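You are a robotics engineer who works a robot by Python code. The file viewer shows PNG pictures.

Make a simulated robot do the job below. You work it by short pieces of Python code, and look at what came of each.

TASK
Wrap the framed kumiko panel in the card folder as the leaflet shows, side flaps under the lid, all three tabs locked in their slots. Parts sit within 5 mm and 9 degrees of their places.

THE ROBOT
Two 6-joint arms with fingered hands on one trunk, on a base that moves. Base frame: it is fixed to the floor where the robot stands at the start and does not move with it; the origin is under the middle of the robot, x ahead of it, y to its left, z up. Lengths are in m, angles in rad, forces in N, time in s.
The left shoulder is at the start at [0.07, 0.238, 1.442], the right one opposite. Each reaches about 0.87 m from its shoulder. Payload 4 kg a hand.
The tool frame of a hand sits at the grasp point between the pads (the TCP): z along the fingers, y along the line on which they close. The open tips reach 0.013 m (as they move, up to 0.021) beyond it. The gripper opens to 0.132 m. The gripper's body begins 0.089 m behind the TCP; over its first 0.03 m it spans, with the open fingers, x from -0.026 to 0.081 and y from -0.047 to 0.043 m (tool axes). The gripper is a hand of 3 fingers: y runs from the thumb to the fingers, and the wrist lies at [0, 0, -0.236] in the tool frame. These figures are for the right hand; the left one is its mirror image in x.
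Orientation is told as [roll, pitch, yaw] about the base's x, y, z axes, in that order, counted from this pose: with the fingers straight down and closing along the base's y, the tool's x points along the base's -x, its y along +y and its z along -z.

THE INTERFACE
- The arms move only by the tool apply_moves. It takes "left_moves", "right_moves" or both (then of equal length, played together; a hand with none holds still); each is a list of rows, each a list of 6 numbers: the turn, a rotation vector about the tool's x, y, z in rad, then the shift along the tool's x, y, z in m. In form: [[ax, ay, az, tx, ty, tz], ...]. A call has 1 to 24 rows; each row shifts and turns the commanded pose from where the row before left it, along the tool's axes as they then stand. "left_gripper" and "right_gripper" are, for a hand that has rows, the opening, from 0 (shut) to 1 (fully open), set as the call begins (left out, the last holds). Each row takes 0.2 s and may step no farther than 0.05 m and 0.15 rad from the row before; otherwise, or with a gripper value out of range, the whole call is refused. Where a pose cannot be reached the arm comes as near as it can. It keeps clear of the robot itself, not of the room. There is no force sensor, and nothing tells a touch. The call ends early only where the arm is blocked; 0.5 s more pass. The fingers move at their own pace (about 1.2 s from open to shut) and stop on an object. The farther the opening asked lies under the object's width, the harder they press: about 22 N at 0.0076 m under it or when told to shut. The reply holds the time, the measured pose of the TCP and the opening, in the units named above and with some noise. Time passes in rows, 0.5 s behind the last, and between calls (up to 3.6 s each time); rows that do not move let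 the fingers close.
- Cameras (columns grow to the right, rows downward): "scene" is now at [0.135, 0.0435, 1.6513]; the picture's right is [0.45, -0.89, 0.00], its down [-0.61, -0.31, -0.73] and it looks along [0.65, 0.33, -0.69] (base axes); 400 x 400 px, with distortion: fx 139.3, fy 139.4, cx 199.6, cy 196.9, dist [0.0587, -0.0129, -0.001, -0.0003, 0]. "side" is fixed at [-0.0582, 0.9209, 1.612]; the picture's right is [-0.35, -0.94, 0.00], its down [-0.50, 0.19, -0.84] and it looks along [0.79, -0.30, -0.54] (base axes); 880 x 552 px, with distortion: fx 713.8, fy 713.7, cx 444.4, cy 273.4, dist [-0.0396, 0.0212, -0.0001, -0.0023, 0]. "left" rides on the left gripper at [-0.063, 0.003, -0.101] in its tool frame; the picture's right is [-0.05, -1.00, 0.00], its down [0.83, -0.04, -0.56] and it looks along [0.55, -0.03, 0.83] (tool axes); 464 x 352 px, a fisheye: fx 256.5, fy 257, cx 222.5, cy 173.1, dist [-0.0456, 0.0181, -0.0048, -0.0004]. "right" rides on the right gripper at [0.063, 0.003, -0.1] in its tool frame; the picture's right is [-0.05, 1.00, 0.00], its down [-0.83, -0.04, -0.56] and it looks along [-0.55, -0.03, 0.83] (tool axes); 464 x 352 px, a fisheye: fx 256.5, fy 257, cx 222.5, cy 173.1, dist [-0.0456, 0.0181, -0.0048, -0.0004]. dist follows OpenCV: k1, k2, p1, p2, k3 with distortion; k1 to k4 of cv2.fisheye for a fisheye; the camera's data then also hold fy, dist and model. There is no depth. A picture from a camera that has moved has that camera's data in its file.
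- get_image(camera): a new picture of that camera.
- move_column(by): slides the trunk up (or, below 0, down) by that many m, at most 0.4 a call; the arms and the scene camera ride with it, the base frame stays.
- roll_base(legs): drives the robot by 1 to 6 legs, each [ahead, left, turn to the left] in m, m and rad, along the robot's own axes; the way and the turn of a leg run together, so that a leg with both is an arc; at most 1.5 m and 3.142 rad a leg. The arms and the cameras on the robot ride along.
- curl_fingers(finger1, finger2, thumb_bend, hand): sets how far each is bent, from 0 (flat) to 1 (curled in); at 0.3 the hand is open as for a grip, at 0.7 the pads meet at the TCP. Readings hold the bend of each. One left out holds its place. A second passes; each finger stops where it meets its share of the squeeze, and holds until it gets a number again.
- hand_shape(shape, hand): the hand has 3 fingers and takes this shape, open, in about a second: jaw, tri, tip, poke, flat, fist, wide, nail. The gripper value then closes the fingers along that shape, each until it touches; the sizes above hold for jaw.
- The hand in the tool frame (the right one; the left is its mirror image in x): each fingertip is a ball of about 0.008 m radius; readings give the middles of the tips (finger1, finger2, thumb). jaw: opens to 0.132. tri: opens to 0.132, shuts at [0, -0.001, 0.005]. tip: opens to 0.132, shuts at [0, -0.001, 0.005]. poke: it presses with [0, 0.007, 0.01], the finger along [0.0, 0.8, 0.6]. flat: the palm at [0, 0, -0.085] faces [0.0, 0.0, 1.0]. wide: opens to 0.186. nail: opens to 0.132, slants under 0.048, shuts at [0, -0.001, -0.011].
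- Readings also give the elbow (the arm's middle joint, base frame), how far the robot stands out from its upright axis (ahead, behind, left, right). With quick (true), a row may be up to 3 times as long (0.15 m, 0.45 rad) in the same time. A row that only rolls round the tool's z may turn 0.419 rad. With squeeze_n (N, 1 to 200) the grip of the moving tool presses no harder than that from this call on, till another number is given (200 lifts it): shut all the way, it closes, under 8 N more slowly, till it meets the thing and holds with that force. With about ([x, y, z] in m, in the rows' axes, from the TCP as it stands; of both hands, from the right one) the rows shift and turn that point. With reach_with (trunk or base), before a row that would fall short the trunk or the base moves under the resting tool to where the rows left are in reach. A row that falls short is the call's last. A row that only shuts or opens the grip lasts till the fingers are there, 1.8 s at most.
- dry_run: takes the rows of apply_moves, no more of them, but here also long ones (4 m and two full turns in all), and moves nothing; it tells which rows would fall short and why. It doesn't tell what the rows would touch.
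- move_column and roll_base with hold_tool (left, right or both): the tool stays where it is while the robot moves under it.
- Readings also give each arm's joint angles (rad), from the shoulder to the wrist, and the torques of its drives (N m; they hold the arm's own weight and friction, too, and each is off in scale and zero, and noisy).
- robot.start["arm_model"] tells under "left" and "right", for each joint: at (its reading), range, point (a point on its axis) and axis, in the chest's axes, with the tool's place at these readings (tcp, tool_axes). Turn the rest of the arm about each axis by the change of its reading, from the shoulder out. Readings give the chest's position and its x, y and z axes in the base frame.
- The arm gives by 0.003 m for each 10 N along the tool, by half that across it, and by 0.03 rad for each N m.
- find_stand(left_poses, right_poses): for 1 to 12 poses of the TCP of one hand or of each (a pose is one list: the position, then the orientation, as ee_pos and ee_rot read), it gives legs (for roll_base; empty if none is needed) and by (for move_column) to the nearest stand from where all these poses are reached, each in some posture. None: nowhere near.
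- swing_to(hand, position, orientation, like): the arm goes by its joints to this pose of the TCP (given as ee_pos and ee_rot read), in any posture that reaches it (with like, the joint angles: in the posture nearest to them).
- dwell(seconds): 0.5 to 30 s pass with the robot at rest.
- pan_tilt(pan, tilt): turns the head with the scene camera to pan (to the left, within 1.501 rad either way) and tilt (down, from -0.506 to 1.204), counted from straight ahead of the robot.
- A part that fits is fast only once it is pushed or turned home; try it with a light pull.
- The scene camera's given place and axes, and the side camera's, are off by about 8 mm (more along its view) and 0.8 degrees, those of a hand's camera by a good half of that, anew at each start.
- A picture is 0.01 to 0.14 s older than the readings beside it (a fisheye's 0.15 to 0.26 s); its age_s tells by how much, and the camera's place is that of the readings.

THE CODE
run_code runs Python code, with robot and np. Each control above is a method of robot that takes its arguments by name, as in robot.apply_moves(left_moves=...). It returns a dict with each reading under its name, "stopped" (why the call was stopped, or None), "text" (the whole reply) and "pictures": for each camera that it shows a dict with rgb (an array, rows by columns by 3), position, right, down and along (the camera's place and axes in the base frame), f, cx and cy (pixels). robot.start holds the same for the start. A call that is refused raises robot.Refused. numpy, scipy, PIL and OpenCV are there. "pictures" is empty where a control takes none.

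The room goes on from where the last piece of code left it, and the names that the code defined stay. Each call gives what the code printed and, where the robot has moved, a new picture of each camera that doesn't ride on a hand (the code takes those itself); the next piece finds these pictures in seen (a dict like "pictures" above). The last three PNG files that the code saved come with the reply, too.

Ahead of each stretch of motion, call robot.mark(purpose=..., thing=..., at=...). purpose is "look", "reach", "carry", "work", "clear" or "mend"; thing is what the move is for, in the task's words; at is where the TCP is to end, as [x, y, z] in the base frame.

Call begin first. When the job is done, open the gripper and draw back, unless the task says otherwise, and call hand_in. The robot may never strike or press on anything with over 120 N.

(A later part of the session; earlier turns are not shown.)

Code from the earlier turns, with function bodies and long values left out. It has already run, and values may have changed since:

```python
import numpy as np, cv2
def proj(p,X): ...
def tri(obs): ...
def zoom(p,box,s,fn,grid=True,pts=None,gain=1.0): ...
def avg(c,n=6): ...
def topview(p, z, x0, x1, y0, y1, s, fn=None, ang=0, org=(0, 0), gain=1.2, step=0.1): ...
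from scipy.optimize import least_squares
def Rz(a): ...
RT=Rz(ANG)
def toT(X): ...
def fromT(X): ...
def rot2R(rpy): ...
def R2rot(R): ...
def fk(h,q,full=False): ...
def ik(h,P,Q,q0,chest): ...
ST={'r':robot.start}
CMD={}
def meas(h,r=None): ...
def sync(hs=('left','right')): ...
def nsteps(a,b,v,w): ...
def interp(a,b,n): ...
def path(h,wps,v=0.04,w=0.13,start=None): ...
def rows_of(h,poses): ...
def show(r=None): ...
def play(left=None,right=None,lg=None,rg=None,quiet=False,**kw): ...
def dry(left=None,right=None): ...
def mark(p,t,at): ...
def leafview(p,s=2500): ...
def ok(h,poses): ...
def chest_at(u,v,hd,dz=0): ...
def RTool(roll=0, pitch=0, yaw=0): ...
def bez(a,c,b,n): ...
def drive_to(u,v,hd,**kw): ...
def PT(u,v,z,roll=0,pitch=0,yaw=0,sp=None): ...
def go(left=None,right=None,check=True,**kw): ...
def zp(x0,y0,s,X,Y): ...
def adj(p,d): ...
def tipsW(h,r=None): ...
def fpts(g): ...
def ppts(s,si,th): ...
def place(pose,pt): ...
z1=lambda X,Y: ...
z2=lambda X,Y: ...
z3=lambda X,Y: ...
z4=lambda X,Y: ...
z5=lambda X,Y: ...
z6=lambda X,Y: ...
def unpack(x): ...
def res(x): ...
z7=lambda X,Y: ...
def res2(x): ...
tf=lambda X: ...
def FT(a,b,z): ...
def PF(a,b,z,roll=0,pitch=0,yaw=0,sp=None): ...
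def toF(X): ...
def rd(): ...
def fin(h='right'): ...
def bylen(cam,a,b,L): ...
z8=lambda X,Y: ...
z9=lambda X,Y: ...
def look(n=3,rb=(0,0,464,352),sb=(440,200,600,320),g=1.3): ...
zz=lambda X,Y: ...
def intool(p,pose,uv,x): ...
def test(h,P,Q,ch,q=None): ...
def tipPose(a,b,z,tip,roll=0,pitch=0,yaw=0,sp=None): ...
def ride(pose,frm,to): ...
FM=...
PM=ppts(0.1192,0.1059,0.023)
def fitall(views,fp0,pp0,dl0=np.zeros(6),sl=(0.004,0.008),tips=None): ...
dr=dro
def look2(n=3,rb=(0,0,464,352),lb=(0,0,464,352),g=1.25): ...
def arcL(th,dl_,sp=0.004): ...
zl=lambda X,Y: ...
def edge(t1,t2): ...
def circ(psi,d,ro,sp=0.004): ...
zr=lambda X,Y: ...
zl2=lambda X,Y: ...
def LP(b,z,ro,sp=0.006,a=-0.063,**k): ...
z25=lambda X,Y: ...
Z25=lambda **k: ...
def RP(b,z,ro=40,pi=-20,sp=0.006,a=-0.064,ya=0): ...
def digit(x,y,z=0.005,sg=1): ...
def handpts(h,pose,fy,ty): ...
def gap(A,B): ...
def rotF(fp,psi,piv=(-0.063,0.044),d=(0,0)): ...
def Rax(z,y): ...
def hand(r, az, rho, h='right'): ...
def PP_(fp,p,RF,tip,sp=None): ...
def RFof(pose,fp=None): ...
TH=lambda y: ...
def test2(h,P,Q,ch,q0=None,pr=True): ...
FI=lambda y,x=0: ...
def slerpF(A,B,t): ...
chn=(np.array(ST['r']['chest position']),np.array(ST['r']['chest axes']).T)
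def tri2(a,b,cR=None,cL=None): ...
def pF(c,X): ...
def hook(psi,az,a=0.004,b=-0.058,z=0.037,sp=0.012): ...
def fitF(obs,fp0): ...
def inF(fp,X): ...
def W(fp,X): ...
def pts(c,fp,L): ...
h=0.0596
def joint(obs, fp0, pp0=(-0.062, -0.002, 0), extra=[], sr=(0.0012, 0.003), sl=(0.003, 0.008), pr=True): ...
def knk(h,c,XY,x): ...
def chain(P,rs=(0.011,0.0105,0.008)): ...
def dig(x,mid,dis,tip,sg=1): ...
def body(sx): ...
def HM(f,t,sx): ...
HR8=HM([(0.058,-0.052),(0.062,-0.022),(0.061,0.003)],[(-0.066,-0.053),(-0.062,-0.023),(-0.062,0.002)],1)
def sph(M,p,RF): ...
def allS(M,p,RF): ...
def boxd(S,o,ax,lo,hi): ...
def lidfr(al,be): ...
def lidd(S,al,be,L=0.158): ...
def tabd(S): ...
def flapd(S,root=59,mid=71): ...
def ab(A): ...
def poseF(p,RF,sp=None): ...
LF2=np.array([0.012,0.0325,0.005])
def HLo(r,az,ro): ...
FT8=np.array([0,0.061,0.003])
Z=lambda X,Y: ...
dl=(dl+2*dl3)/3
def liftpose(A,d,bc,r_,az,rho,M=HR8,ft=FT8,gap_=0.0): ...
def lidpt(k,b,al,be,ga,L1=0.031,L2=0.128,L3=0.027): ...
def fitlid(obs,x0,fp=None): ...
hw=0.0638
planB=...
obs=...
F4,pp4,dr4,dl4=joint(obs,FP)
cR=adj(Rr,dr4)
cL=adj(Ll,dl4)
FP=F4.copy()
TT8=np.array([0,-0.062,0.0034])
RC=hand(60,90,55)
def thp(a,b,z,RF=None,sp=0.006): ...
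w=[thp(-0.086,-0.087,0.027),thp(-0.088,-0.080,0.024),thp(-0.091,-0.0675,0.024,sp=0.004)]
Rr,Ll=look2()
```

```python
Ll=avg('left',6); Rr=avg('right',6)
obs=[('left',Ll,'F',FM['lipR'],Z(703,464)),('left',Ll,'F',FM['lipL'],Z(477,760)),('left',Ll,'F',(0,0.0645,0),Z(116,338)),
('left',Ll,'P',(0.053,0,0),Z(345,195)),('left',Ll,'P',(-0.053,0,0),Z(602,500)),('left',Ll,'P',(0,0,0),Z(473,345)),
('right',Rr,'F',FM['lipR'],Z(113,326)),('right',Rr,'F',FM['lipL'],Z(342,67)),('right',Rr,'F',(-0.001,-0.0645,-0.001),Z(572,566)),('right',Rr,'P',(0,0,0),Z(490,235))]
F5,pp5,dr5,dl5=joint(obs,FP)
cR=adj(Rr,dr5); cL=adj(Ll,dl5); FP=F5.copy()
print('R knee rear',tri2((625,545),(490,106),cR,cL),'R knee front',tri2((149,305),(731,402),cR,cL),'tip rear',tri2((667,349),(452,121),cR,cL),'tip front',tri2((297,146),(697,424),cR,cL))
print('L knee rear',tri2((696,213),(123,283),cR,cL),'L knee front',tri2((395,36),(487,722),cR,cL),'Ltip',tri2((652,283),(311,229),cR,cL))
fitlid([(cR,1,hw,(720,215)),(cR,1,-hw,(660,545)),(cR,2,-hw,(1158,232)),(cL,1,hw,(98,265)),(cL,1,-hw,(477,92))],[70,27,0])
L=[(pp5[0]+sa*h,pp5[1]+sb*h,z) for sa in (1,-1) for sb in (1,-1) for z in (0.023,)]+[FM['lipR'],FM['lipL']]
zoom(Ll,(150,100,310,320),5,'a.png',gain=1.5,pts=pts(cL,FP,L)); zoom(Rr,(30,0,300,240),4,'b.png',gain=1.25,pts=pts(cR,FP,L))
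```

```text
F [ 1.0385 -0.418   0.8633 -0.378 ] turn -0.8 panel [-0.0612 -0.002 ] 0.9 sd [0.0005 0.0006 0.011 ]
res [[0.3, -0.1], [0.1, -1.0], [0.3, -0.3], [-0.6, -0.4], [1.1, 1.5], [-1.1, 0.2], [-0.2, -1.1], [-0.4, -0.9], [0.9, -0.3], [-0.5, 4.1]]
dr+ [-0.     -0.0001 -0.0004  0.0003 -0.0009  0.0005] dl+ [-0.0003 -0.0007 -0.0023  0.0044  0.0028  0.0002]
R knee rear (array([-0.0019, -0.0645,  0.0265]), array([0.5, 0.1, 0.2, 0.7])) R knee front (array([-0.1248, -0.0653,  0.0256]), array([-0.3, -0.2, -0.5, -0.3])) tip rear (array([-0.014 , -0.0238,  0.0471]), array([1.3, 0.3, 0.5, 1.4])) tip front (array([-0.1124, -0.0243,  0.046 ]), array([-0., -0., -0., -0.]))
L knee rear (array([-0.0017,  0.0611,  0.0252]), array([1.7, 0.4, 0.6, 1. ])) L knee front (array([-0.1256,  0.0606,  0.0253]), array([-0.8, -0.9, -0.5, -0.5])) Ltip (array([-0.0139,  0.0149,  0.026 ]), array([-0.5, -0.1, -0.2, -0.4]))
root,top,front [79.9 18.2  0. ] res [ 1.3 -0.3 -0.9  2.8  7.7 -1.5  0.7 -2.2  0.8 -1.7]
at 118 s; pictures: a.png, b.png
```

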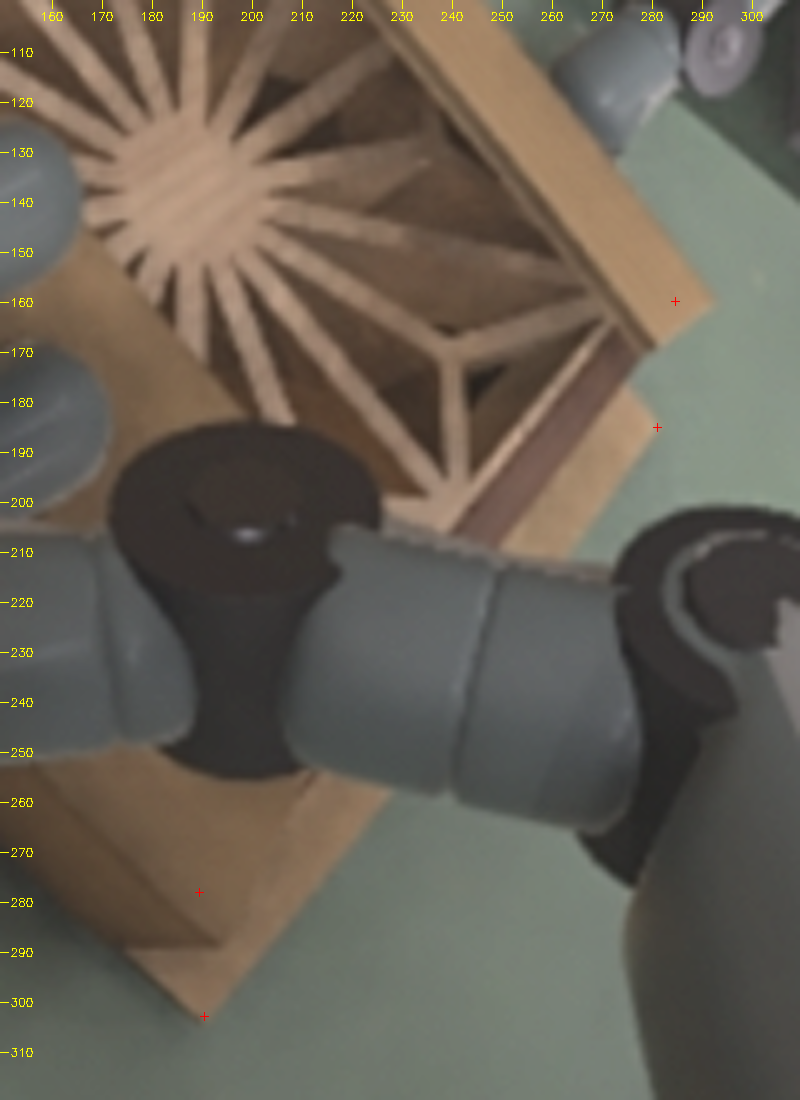

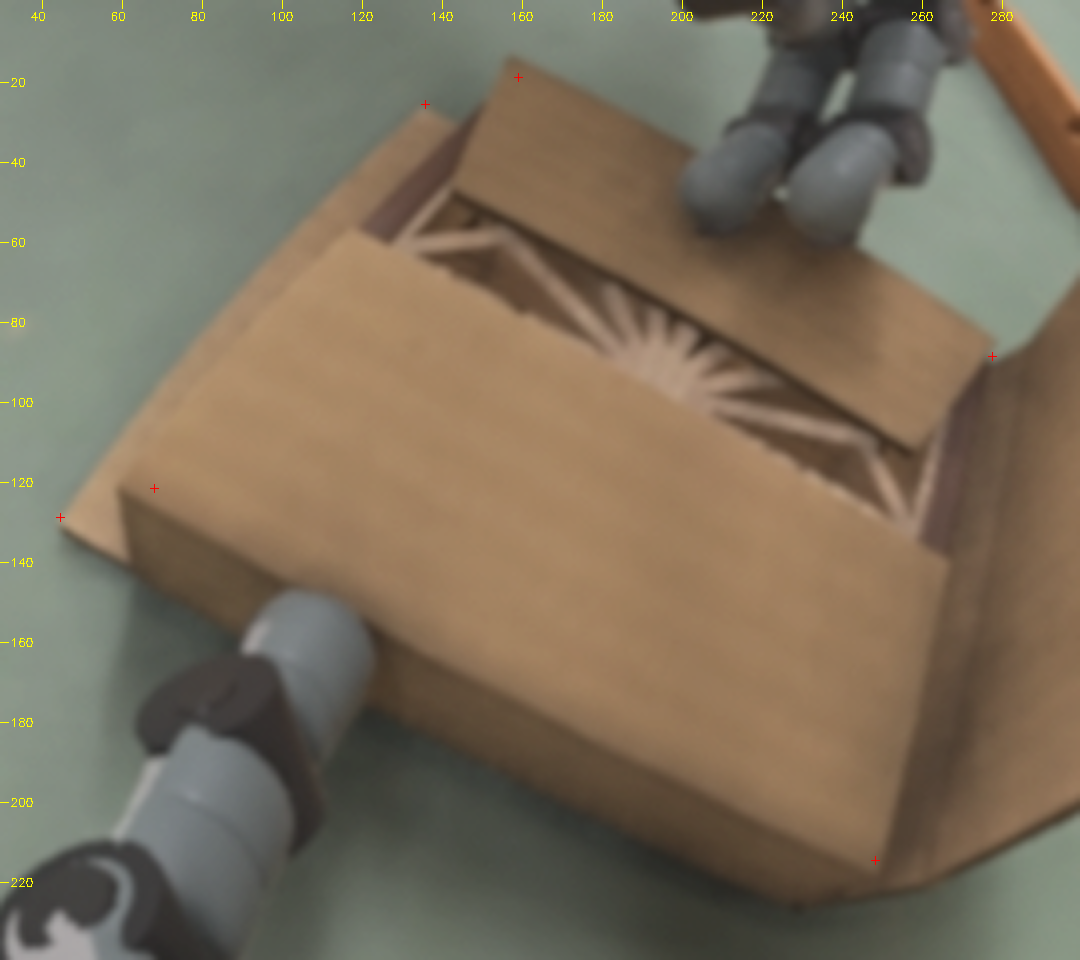

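```python
d=RT@Rz(FP[3])@np.array([-0.002,0.003,-0.0005])
mark('work','lid',CMD['right'][0]+d)
go(right=[(CMD['right'][0]+d,CMD['right'][1],0.002)],squeeze_n=12,quiet=True)
r=robot.curl_fingers(finger1=0.65,finger2=0.65,hand='right'); ST['r']=r; show(); print(r['right_bend']); fin('right'); fin('left'); Rr,Ll=look2()
```

```text
left T [ 0.9667 -0.3642  0.9247] err mm [-0.3 -0.5  3.5] rot err [-0.003 -0.007 -0.002] w 0.0283 q [-0.15 -0.13  0.    1.88 -2.3   1.33 -2.21] elbow [ 0.68 -0.04  1.02]
right T [ 0.982  -0.4534  0.9206] err mm [-0.3 -2.3  1.3] rot err [-0.005  0.003  0.006] w 0.0819 q [ 0.33  0.06  0.    1.32  1.1  -1.68 -0.59] elbow [ 0.62 -0.51  1.05]
t 120.2 stopped None
[0.54, 0.57, 0.41]
tcpF [-0.0394 -0.0538  0.0573] cmdF [-0.04   -0.0516  0.056 ] tips [[0.0127, 0.0352, 0.0066], [-0.0115, 0.0293, 0.007], [0.0003, -0.0612, 0.0039]] tq [13.65, -2.15, 0.1, 6.22, 0.86, -0.34, 0.06]
 tipsF [[-0.0183, -0.0322, 0.0804], [-0.009, -0.0434, 0.0601], [-0.0894, -0.069, 0.0253]]
tcpF [-0.0866  0.0235  0.0614] cmdF [-0.0864  0.0241  0.0579] tips [[-0.0122, 0.0335, 0.0057], [0.0118, 0.0324, 0.0046], [0.0004, 0.0278, -0.0364]] tq [3.46, -0.67, 0.94, 3.87, -0.62, -0.22, 0.05]
 tipsF [[-0.0541, 0.0353, 0.0508], [-0.0714, 0.0399, 0.0348], [-0.0795, 0.0685, 0.0656]]
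at 120 s; pictures: scene, side, a.png, b.png
```

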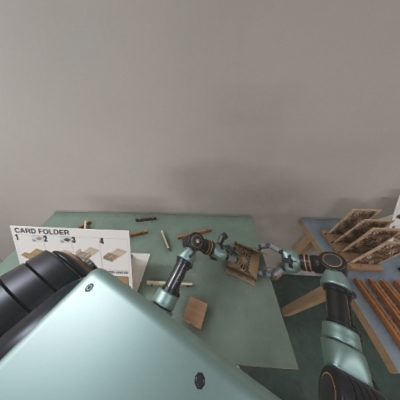

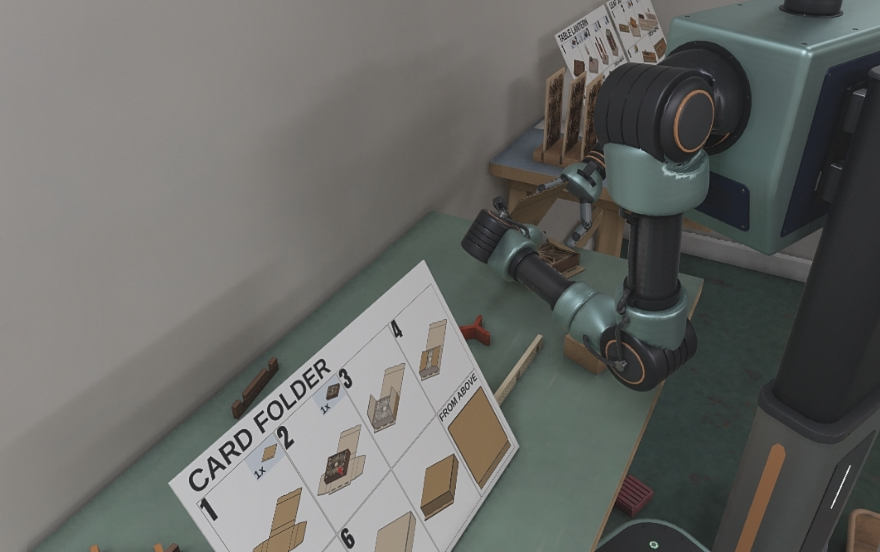

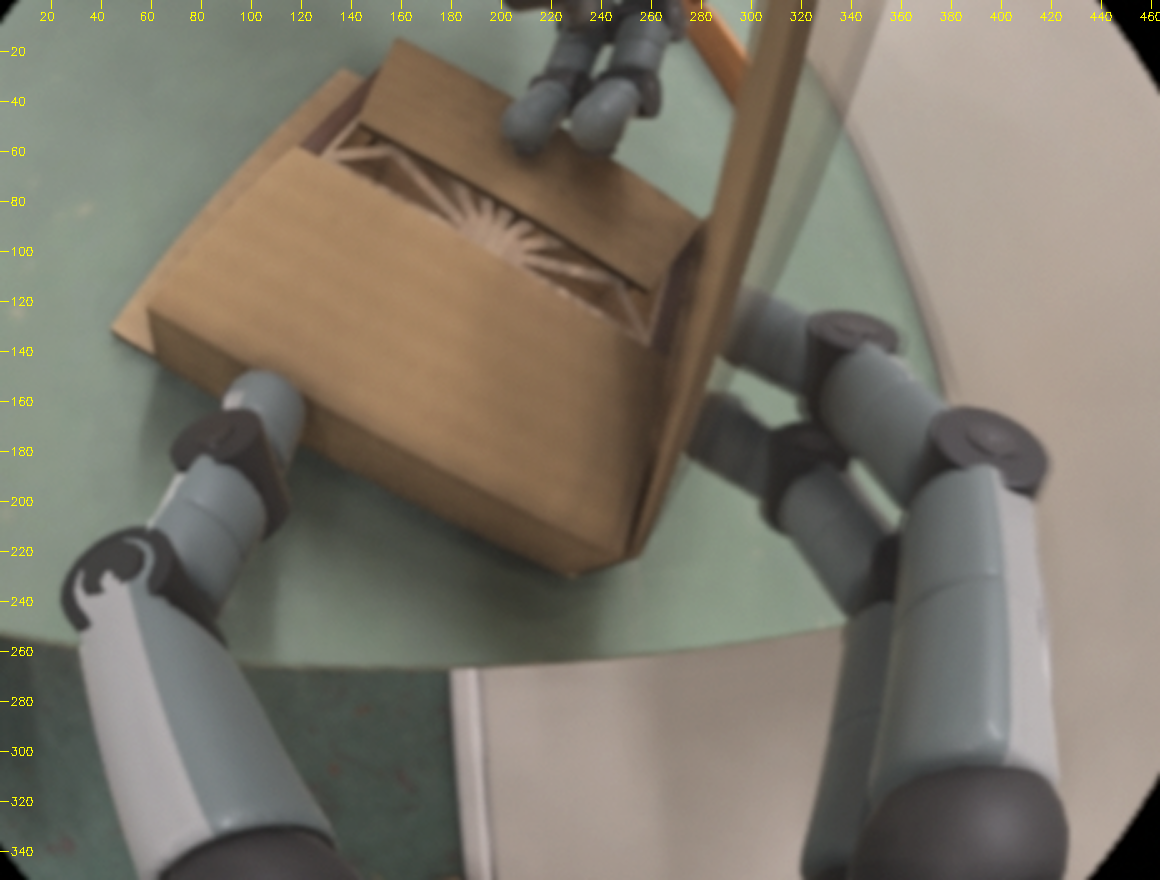

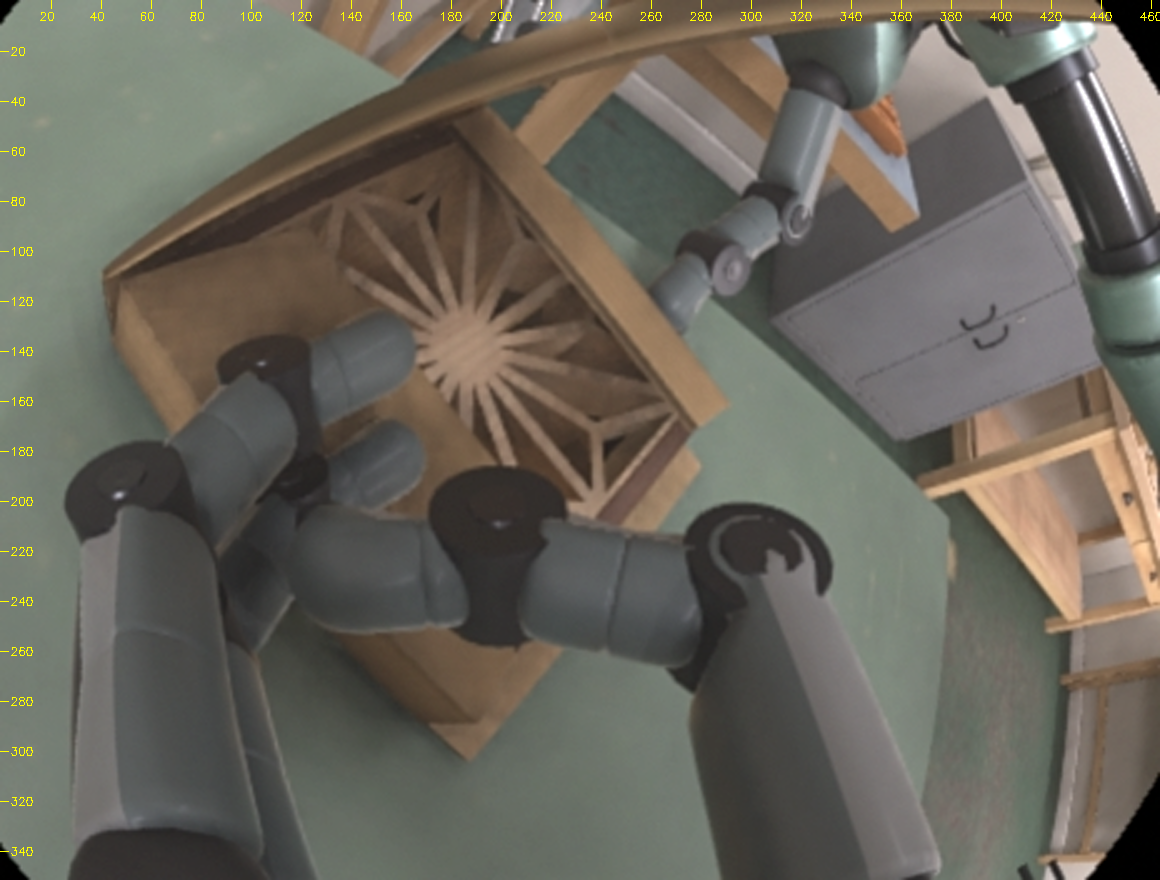

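```python
r=rd(); print(r['right_bend']); fin('right'); fin('left'); Rr,Ll=look2()
```

```text
[0.56, 0.58, 0.41]
tcpF [-0.0394 -0.0537  0.0574] cmdF [-0.04   -0.0516  0.056 ] tips [[0.0122, 0.0313, 0.0063], [-0.012, 0.0288, 0.0072], [0.0003, -0.0612, 0.0039]] tq [13.6, -1.35, -0.08, 6.3, 0.9, -0.42, 0.05]
 tipsF [[-0.0211, -0.0338, 0.0784], [-0.0091, -0.0435, 0.0596], [-0.0894, -0.0689, 0.0253]]
tcpF [-0.0865  0.0234  0.0614] cmdF [-0.0864  0.0241  0.0579] tips [[-0.0122, 0.0335, 0.0057], [0.0118, 0.0324, 0.0046], [0.0004, 0.0278, -0.0364]] tq [3.2, -1.01, 0.92, 4.28, -0.55, -0.14, 0.01]
 tipsF [[-0.0541, 0.0352, 0.0508], [-0.0714, 0.0398, 0.0348], [-0.0794, 0.0684, 0.0656]]
at 121 s; pictures: scene, side, a.png, b.png
```

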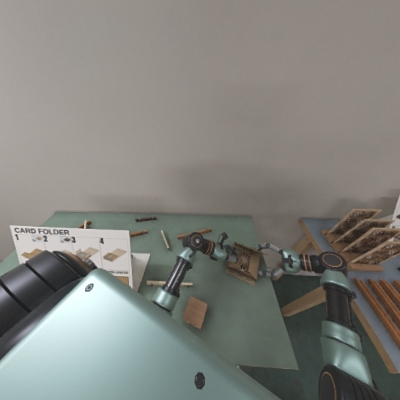

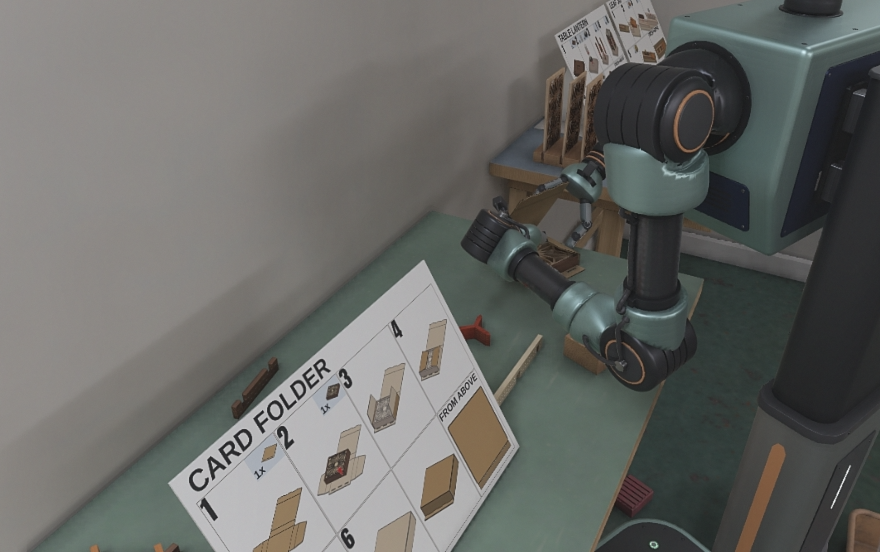

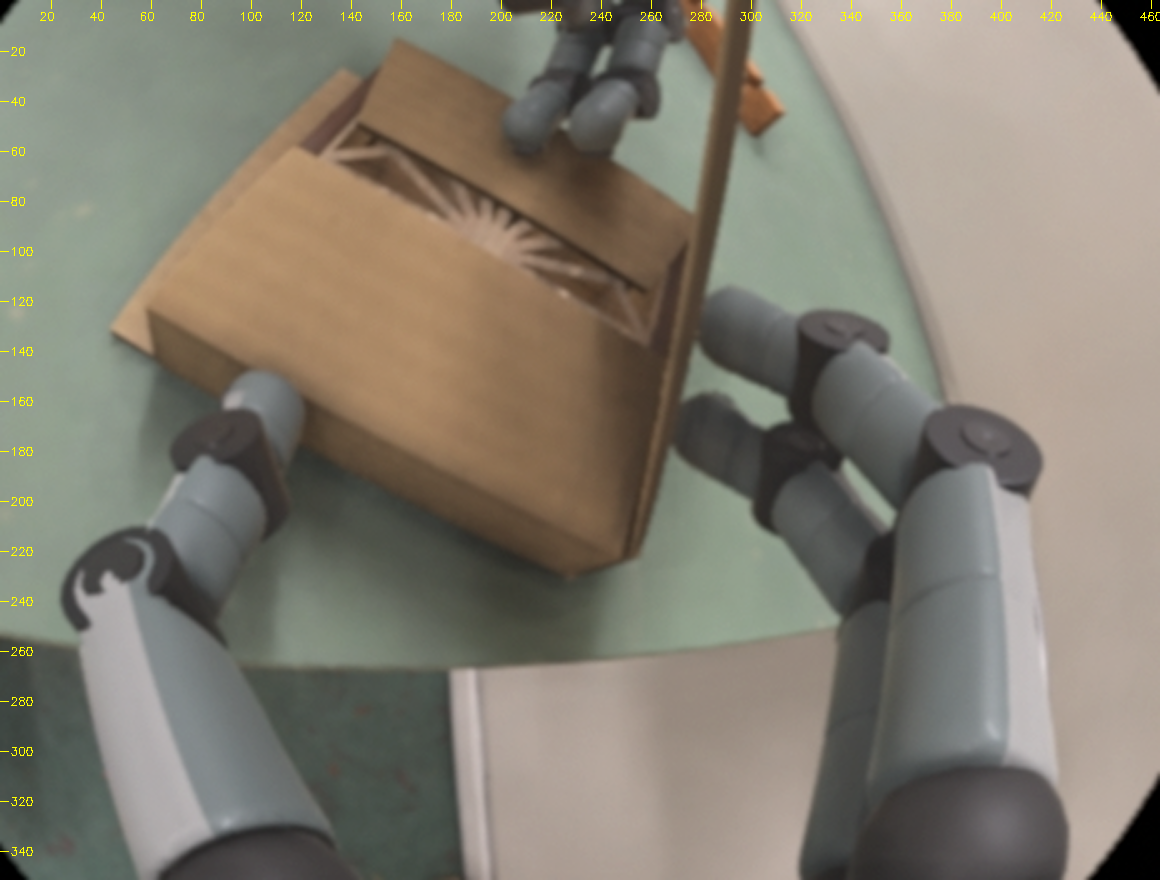

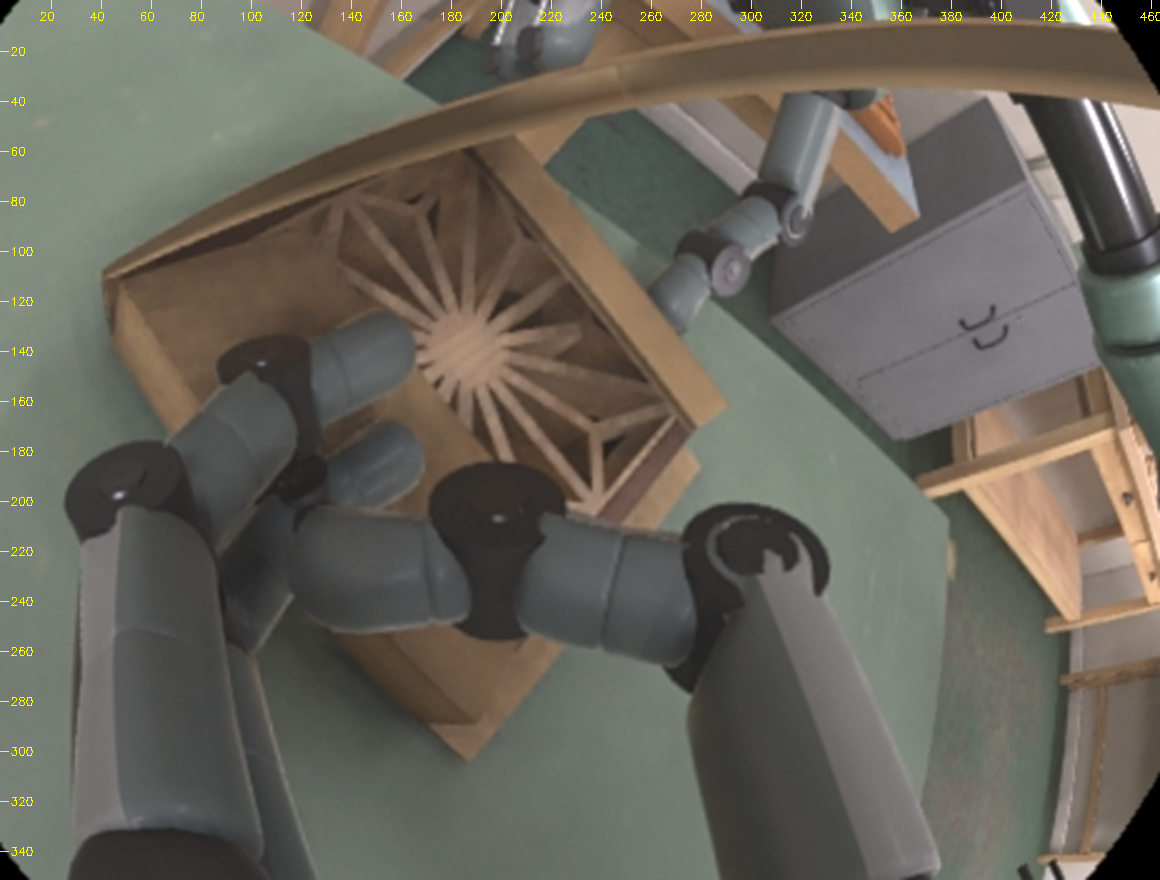

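```python
d=RT@Rz(FP[3])@np.array([-0.007,0.0,0.0])
go(right=[(CMD['right'][0]+d,CMD['right'][1],0.0025)],squeeze_n=25); fin('right'); print(ST['r']['right_bend'])
if min(ST['r']['right_bend'][:2])<0.6:
    r=robot.curl_fingers(finger1=0.64,finger2=0.64,hand='right'); ST['r']=r; print(r['right_bend']); fin('right')
fin('left'); Rr,Ll=look2()
```

```text
left T [ 0.9667 -0.3639  0.9248] err mm [-0.4 -0.2  3.6] rot err [-0.002 -0.006 -0.001] w 0.0284 q [-0.15 -0.13  0.    1.88 -2.3   1.34 -2.2 ] elbow [ 0.68 -0.03  1.02]
right T [ 0.976  -0.4532  0.9224] err mm [ 0.2 -4.6  3.1] rot err [-0.006 -0.002 -0.001] w 0.0772 q [ 0.3   0.06  0.    1.36  1.11 -1.68 -0.58] elbow [ 0.62 -0.51  1.04]
t 122.0 stopped None
tcpF [-0.045  -0.0558  0.0591] cmdF [-0.047  -0.0516  0.056 ] tips [[0.0122, 0.0285, 0.0063], [-0.012, 0.0288, 0.0072], [0.0003, -0.0612, 0.0039]] tq [12.08, -1.76, -0.05, 6.35, 0.97, -0.71, 0.02]
 tipsF [[-0.029, -0.0368, 0.0787], [-0.0147, -0.0458, 0.0614], [-0.095, -0.0706, 0.0268]]
[0.57, 0.58, 0.41]
[0.65, 0.62, 0.41]
tcpF [-0.0453 -0.0539  0.0587] cmdF [-0.047  -0.0516  0.056 ] tips [[0.0126, 0.017, 0.0045], [-0.0125, 0.0199, 0.0061], [0.0003, -0.0612, 0.0039]] tq [12.42, -0.65, 0.09, 6.5, 0.89, -0.49, 0.05]
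 tipsF [[-0.0389, -0.0398, 0.0738], [-0.022, -0.0475, 0.0567], [-0.0953, -0.069, 0.0266]]
tcpF [-0.0849  0.0246  0.0612] cmdF [-0.0864  0.0241  0.0579] tips [[-0.0122, 0.0335, 0.0057], [0.0118, 0.0324, 0.0046], [0.0008, 0.0278, -0.0359]] tq [2.92, -1.21, 0.45, 3.86, -0.53, 0.04, 0.18]
 tipsF [[-0.0525, 0.0365, 0.0506], [-0.0698, 0.0411, 0.0346], [-0.078, 0.0693, 0.0649]]
at 123 s; pictures: scene, side, a.png, b.png
```

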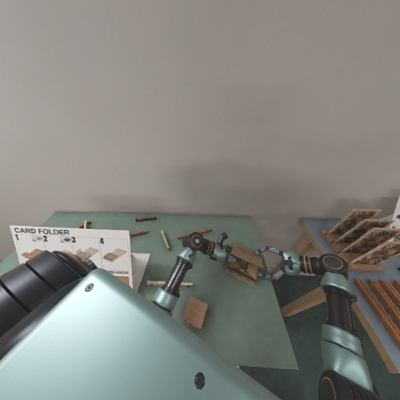

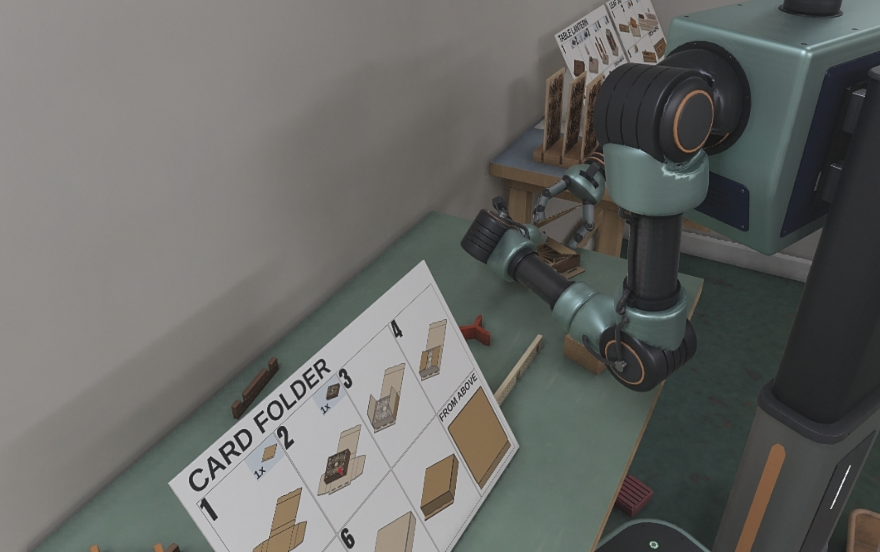

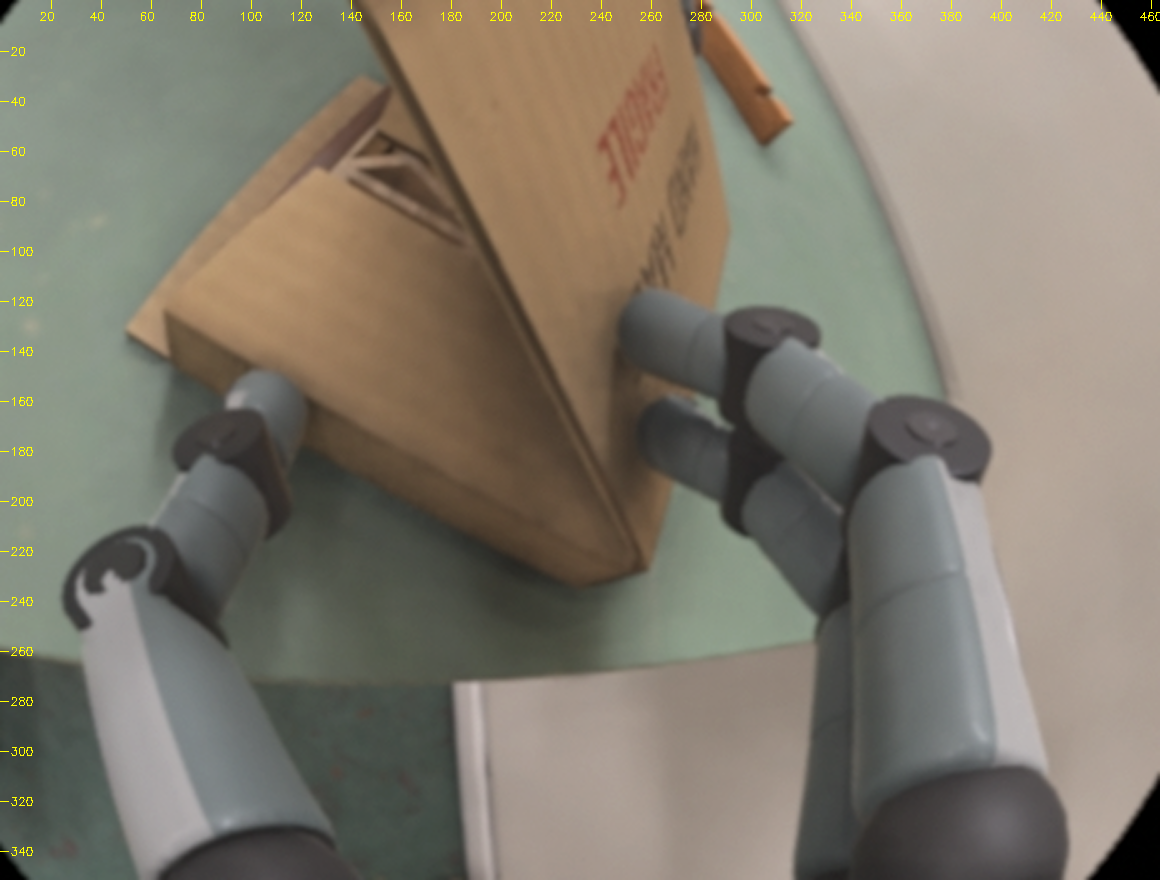

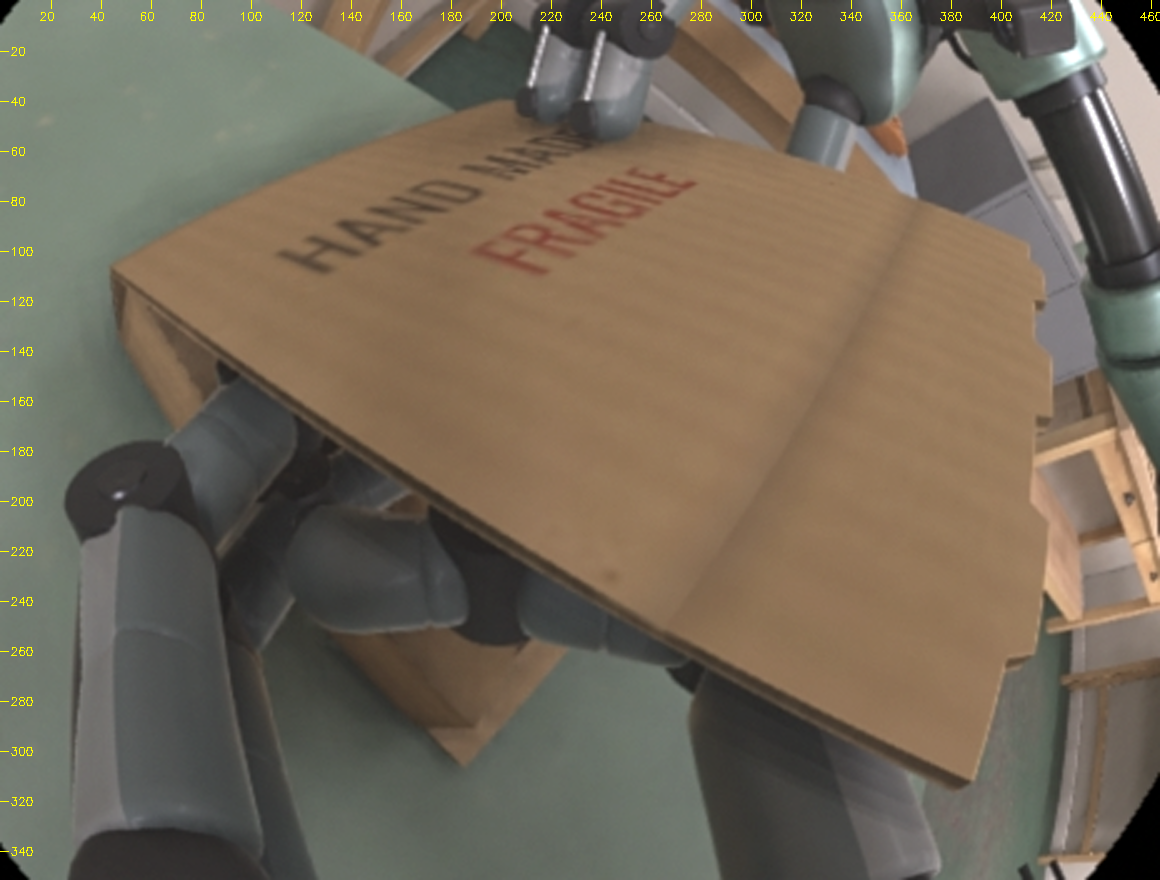

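```python
Ll=avg('left',4); Rr=avg('right',4); look2()
def lidpt(k,b,al,be,ga,L=(0.031,0.128,0.027),off=0.0):
    A=np.radians(np.cumsum([al,be,ga])); p=np.array([0,b,-0.0013]); n=lambda t:np.array([np.sin(t),0,-np.cos(t)])
    for i in range(k): p=p+L[i]*np.array([np.cos(A[i]),0,np.sin(A[i])])
    if off:
        m=n(A[k-1])+n(A[min(k,2)]); m/=np.linalg.norm(m); p=p+off*m
    return p
def fitS(obs,x0,sl=(0.002,0.005),sr=(0.0012,0.003),fL=0.001):
    # obs: (hand,pic,point or (k,b),XY)
    def f(x):
        fp=np.r_[x[0],x[1],0.8633,x[2]]; d={'right':dr+x[9:15],'left':dl+x[15:21]}; o=[]
        for h_,p,X,uv in obs:
            Y=lidpt(X[0],X[1],*x[3:6],L=x[6:9],off=0.0013) if len(X)==2 else X
            o+=list((proj(adj(p,d[h_]),W(fp,Y))[0]-uv)/0.8)
        return np.r_[o,(x[3:6]-x0)/30,(x[6:9]-LL)/fL,x[9:12]/sr[0],x[12:15]/sr[1],x[15:18]/sl[0],x[18:21]/sl[1]]
    s=least_squares(f,np.r_[FP[0],FP[1],FP[3],x0,LL,np.zeros(12)],x_scale=np.r_[[0.01]*3,[5]*3,[0.01]*15],loss='soft_l1',f_scale=2); x=s.x; fp=np.r_[x[0],x[1],0.8633,x[2]]
    print('F',fp.round(4),'angles',x[3:6].round(1),'L',x[6:9].round(4),'res',s.fun[:2*len(obs)].round(1).reshape(-1,2).tolist()); print('dr+',x[9:15].round(4),'dl+',x[15:21].round(4))
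    return fp,x[3:6],x[6:9],dr+x[9:15],dl+x[15:21]
LL=np.array([0.031,0.128,0.027])
obs=[('left',Ll,(1,hw),Z(111,268)),('left',Ll,(2,hw),Z(665,628)),('left',Ll,(2,-hw),Z(920,203)),('left',Ll,(3,hw),Z(973,780)),('left',Ll,(3,-hw),Z(1028,242)),('left',Ll,FM['lipL'],Z(464,766)),
('right',Rr,FM['lipR'],Z(127,329)),('right',Rr,FM['lipL'],Z(363,76)),('right',Rr,(1,-hw),Z(648,570)),('right',Rr,(1,hw),Z(729,235)),('right',Rr,(0,-0.0645,-0.002),Z(580,586))]
F6,ang,L6,dr6,dl6=fitS(obs,[87,53,0],fL=0.002)
```

```text
F [ 1.0364 -0.4192  0.8633 -0.4163] angles [90.2 48.  -1.5] L [0.0292 0.1294 0.0288] res [[-0.6, -0.1], [-0.1, 0.4], [0.1, -0.7], [-0.2, -0.6], [0.7, 0.7], [0.1, 0.1], [0.1, -0.3], [-0.2, -0.4], [-0.1, 0.1], [-0.1, -1.0], [0.2, 0.9]]
dr+ [-0.0003 -0.0008 -0.0019  0.0016 -0.0004  0.0001] dl+ [-0.0021 -0.0024 -0.001   0.0022 -0.0012  0.    ]
at 123 s; pictures: a.png, b.png
```

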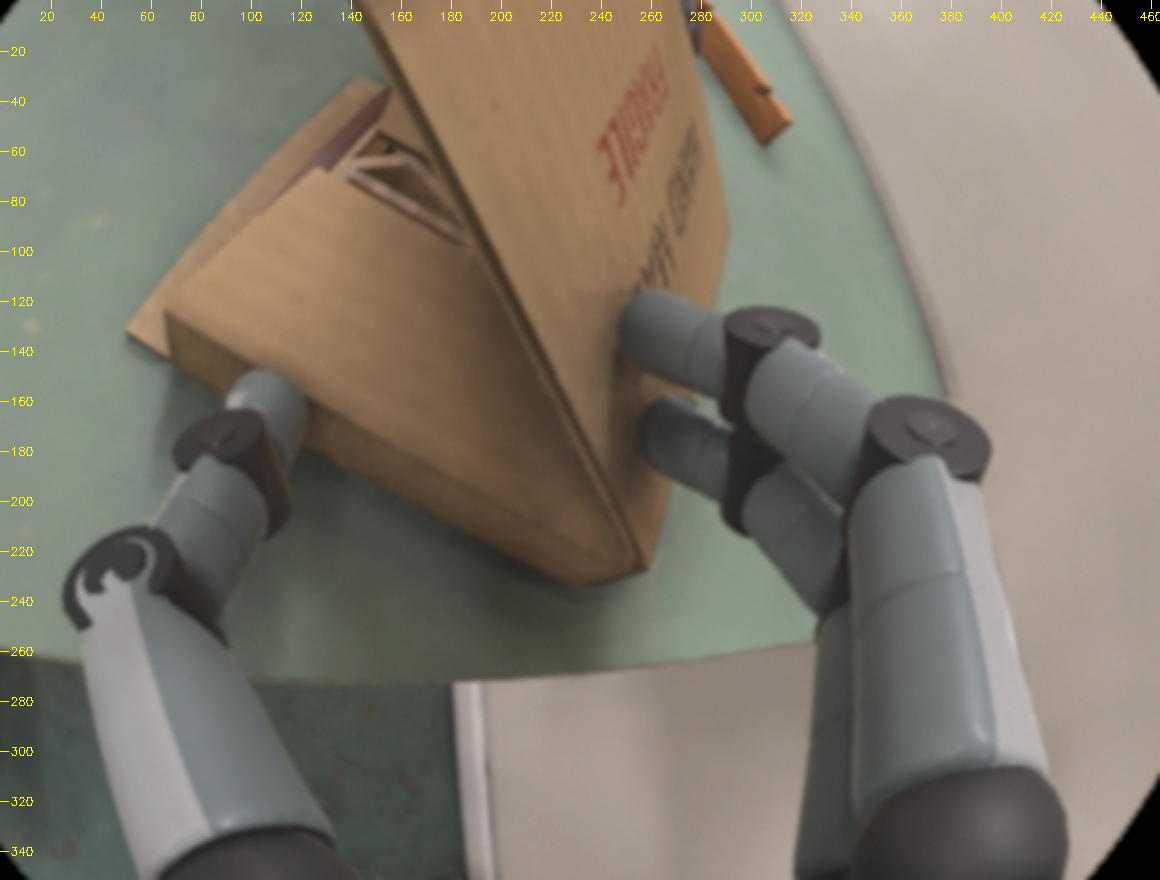

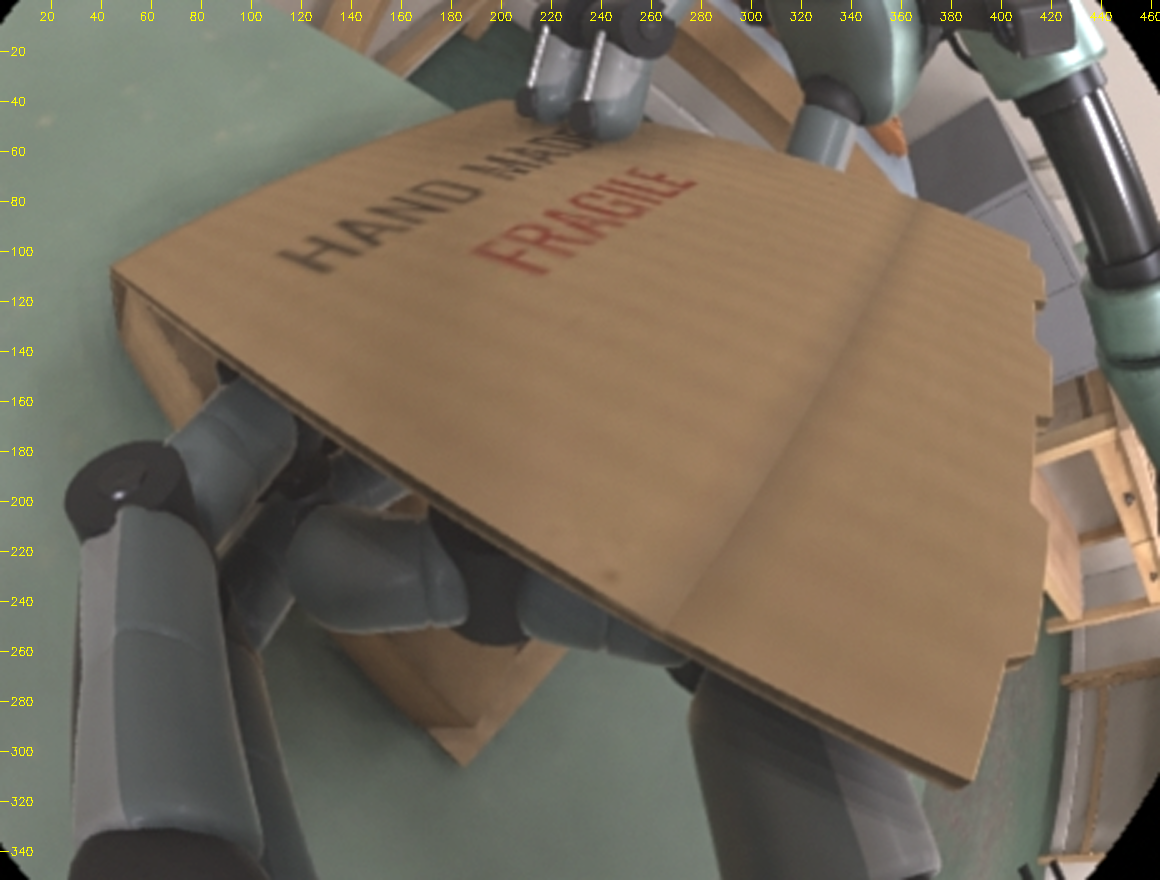

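```python
FP=F6.copy(); LL=np.array([0.029,0.129,0.029]); dl=(dl+dl6)/2
def lidfr(al,be):
    al,A=np.radians([al,al+be]); o=np.array([LL[0]*np.cos(al),0,-0.0013+LL[0]*np.sin(al)])
    return o,np.array([[np.cos(A),0,-np.sin(A)],[0,1,0],[np.sin(A),0,np.cos(A)]])
HL2=HM([(0.053,-0.0475),(0.0455,-0.0155),(0.0325,0.005)],[(-0.026,-0.040),(0.007,-0.028),(0.028,-0.036)],-1)
HL5=HM([(0.0535,-0.0545),(0.048,-0.0255),(0.0425,0.000)],[(-0.064,-0.055),(-0.049,-0.0267),(-0.044,0.0)],-1)
RLc=RFof(CMD['left']); pLc=toF(CMD['left'][0]); t0=pLc+RLc@LF2; print(t0)
RD=HLo(60,-85,78); LTH=np.array([0,-0.044,0.0]); print(RD.round(2))
wl1=[(t0+[-0.006,0.001,0.008],0.004),(t0+[-0.012,0.008,0.012],0.008),(t0+[-0.012,0.052,0.016],0.02)]
for t,_ in wl1:
    S=allS(HL2,t-RLc@LF2,RLc); print(t.round(3),'lid %.4f'%lidd(S,90,48,L=0.162))
w1=[poseF(t-RLc@LF2,RLc,s) for t,s in wl1]
pa=wl1[-1][0]-RLc@LF2
wl2=[(pa+[0.012,0.014,0.012],slerpF(RLc,RD,0.3)),(np.array([-0.062,0.085,0.098])-slerpF(RLc,RD,0.8)@LTH,slerpF(RLc,RD,0.8)),(np.array([-0.052,0.05,0.100])-RD@LTH,RD),(np.array([-0.052,0.030,0.090])-RD@LTH,RD)]
SR=allS(HM([(0.05,-0.05),(0.038,-0.015),(0.018,0.005)],[(-0.066,-0.053),(-0.062,-0.023),(-0.062,0.003)],1),toF(CMD['right'][0]),RFof(CMD['right']))
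prev=(pa,RLc)
for p,R_ in wl2:
    g=[(lidd(allS(HL5,prev[0]+(p-prev[0])*t,slerpF(prev[1],R_,t)),90,48,L=0.162)) for t in (0,.25,.5,.75,1)]; S=allS(HL5,p,R_)
    print(np.round(g,4),'right %.3f'%gap(S,SR),end=' '); test2('left',*poseF(p,R_),chn); prev=(p,R_)
pE=np.array([-0.068,0.028,0.043])-RD@LTH; S=allS(HL5,pE,RD); print('end tips',[(pE+RD@v).round(4) for v in ([0.012,0.0425,0],[-0.012,0.0425,0])],'thumb-lid',lidd(sph(HL5['t'],pE,RD),90,86.5),'f-lid',lidd(sph(HL5['f'],pE,RD),90,86.5),'table',tabd(S),'right',gap(S,SR)); test2('left',*poseF(pE,RD),chn)
```

```text
[-0.07157939  0.03949407  0.03072768]
[[-0.25  0.97  0.08]
 [ 0.47  0.19 -0.86]
 [-0.85 -0.18 -0.5 ]]
[-0.078  0.04   0.039] lid 0.0038
[-0.084  0.047  0.043] lid 0.0060
[-0.084  0.091  0.047] lid 0.0213
[0.0186 0.017  0.016  0.016  0.0145] right 0.121 l [-0.08  0.17  0.    1.88 -1.99  1.37 -2.27] 0.0 elbT [0.74 0.04 1.02] wrT [ 1.02 -0.1   1.07] wrR [ 0.385  0.278 -0.275]
[0.0145 0.0078 0.0052 0.0086 0.0152] right 0.111 l [ 0.22  0.16  0.    1.53 -1.94  1.53 -2.62] 0.0 elbT [0.82 0.   1.04] wrT [ 1.11 -0.12  1.07] wrR [ 0.481  0.295 -0.273]
[0.0152 0.0089 0.006  0.0076 0.0096] right 0.077 l [ 0.3   0.05  0.    1.45 -2.05  1.58 -2.72] 0.0 elbT [ 0.83 -0.04  1.04] wrT [ 1.12 -0.17  1.07] wrR [ 0.506  0.257 -0.266]
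[0.0096 0.0078 0.0059 0.0041 0.0022] right 0.055 l [ 0.3   0.    0.    1.43 -2.1   1.56 -2.75] 0.0 elbT [ 0.82 -0.05  1.04] wrT [ 1.11 -0.19  1.06] wrR [ 0.507  0.237 -0.276]
end tips [array([0.0125, 0.05  , 0.0173]), array([0.0185, 0.0387, 0.0376])] thumb-lid 0.0018201617274842992 f-lid 0.005995984876847818 table 0.01205987823106048 right 0.061106384659567616
l [ 0.25 -0.    0.    1.35 -2.1   1.5  -2.86] 0.0 elbT [ 0.81 -0.05  1.04] wrT [ 1.09 -0.18  1.02] wrR [ 0.491  0.235 -0.323]
at 123 s; pictures: none, as the robot has not moved
```

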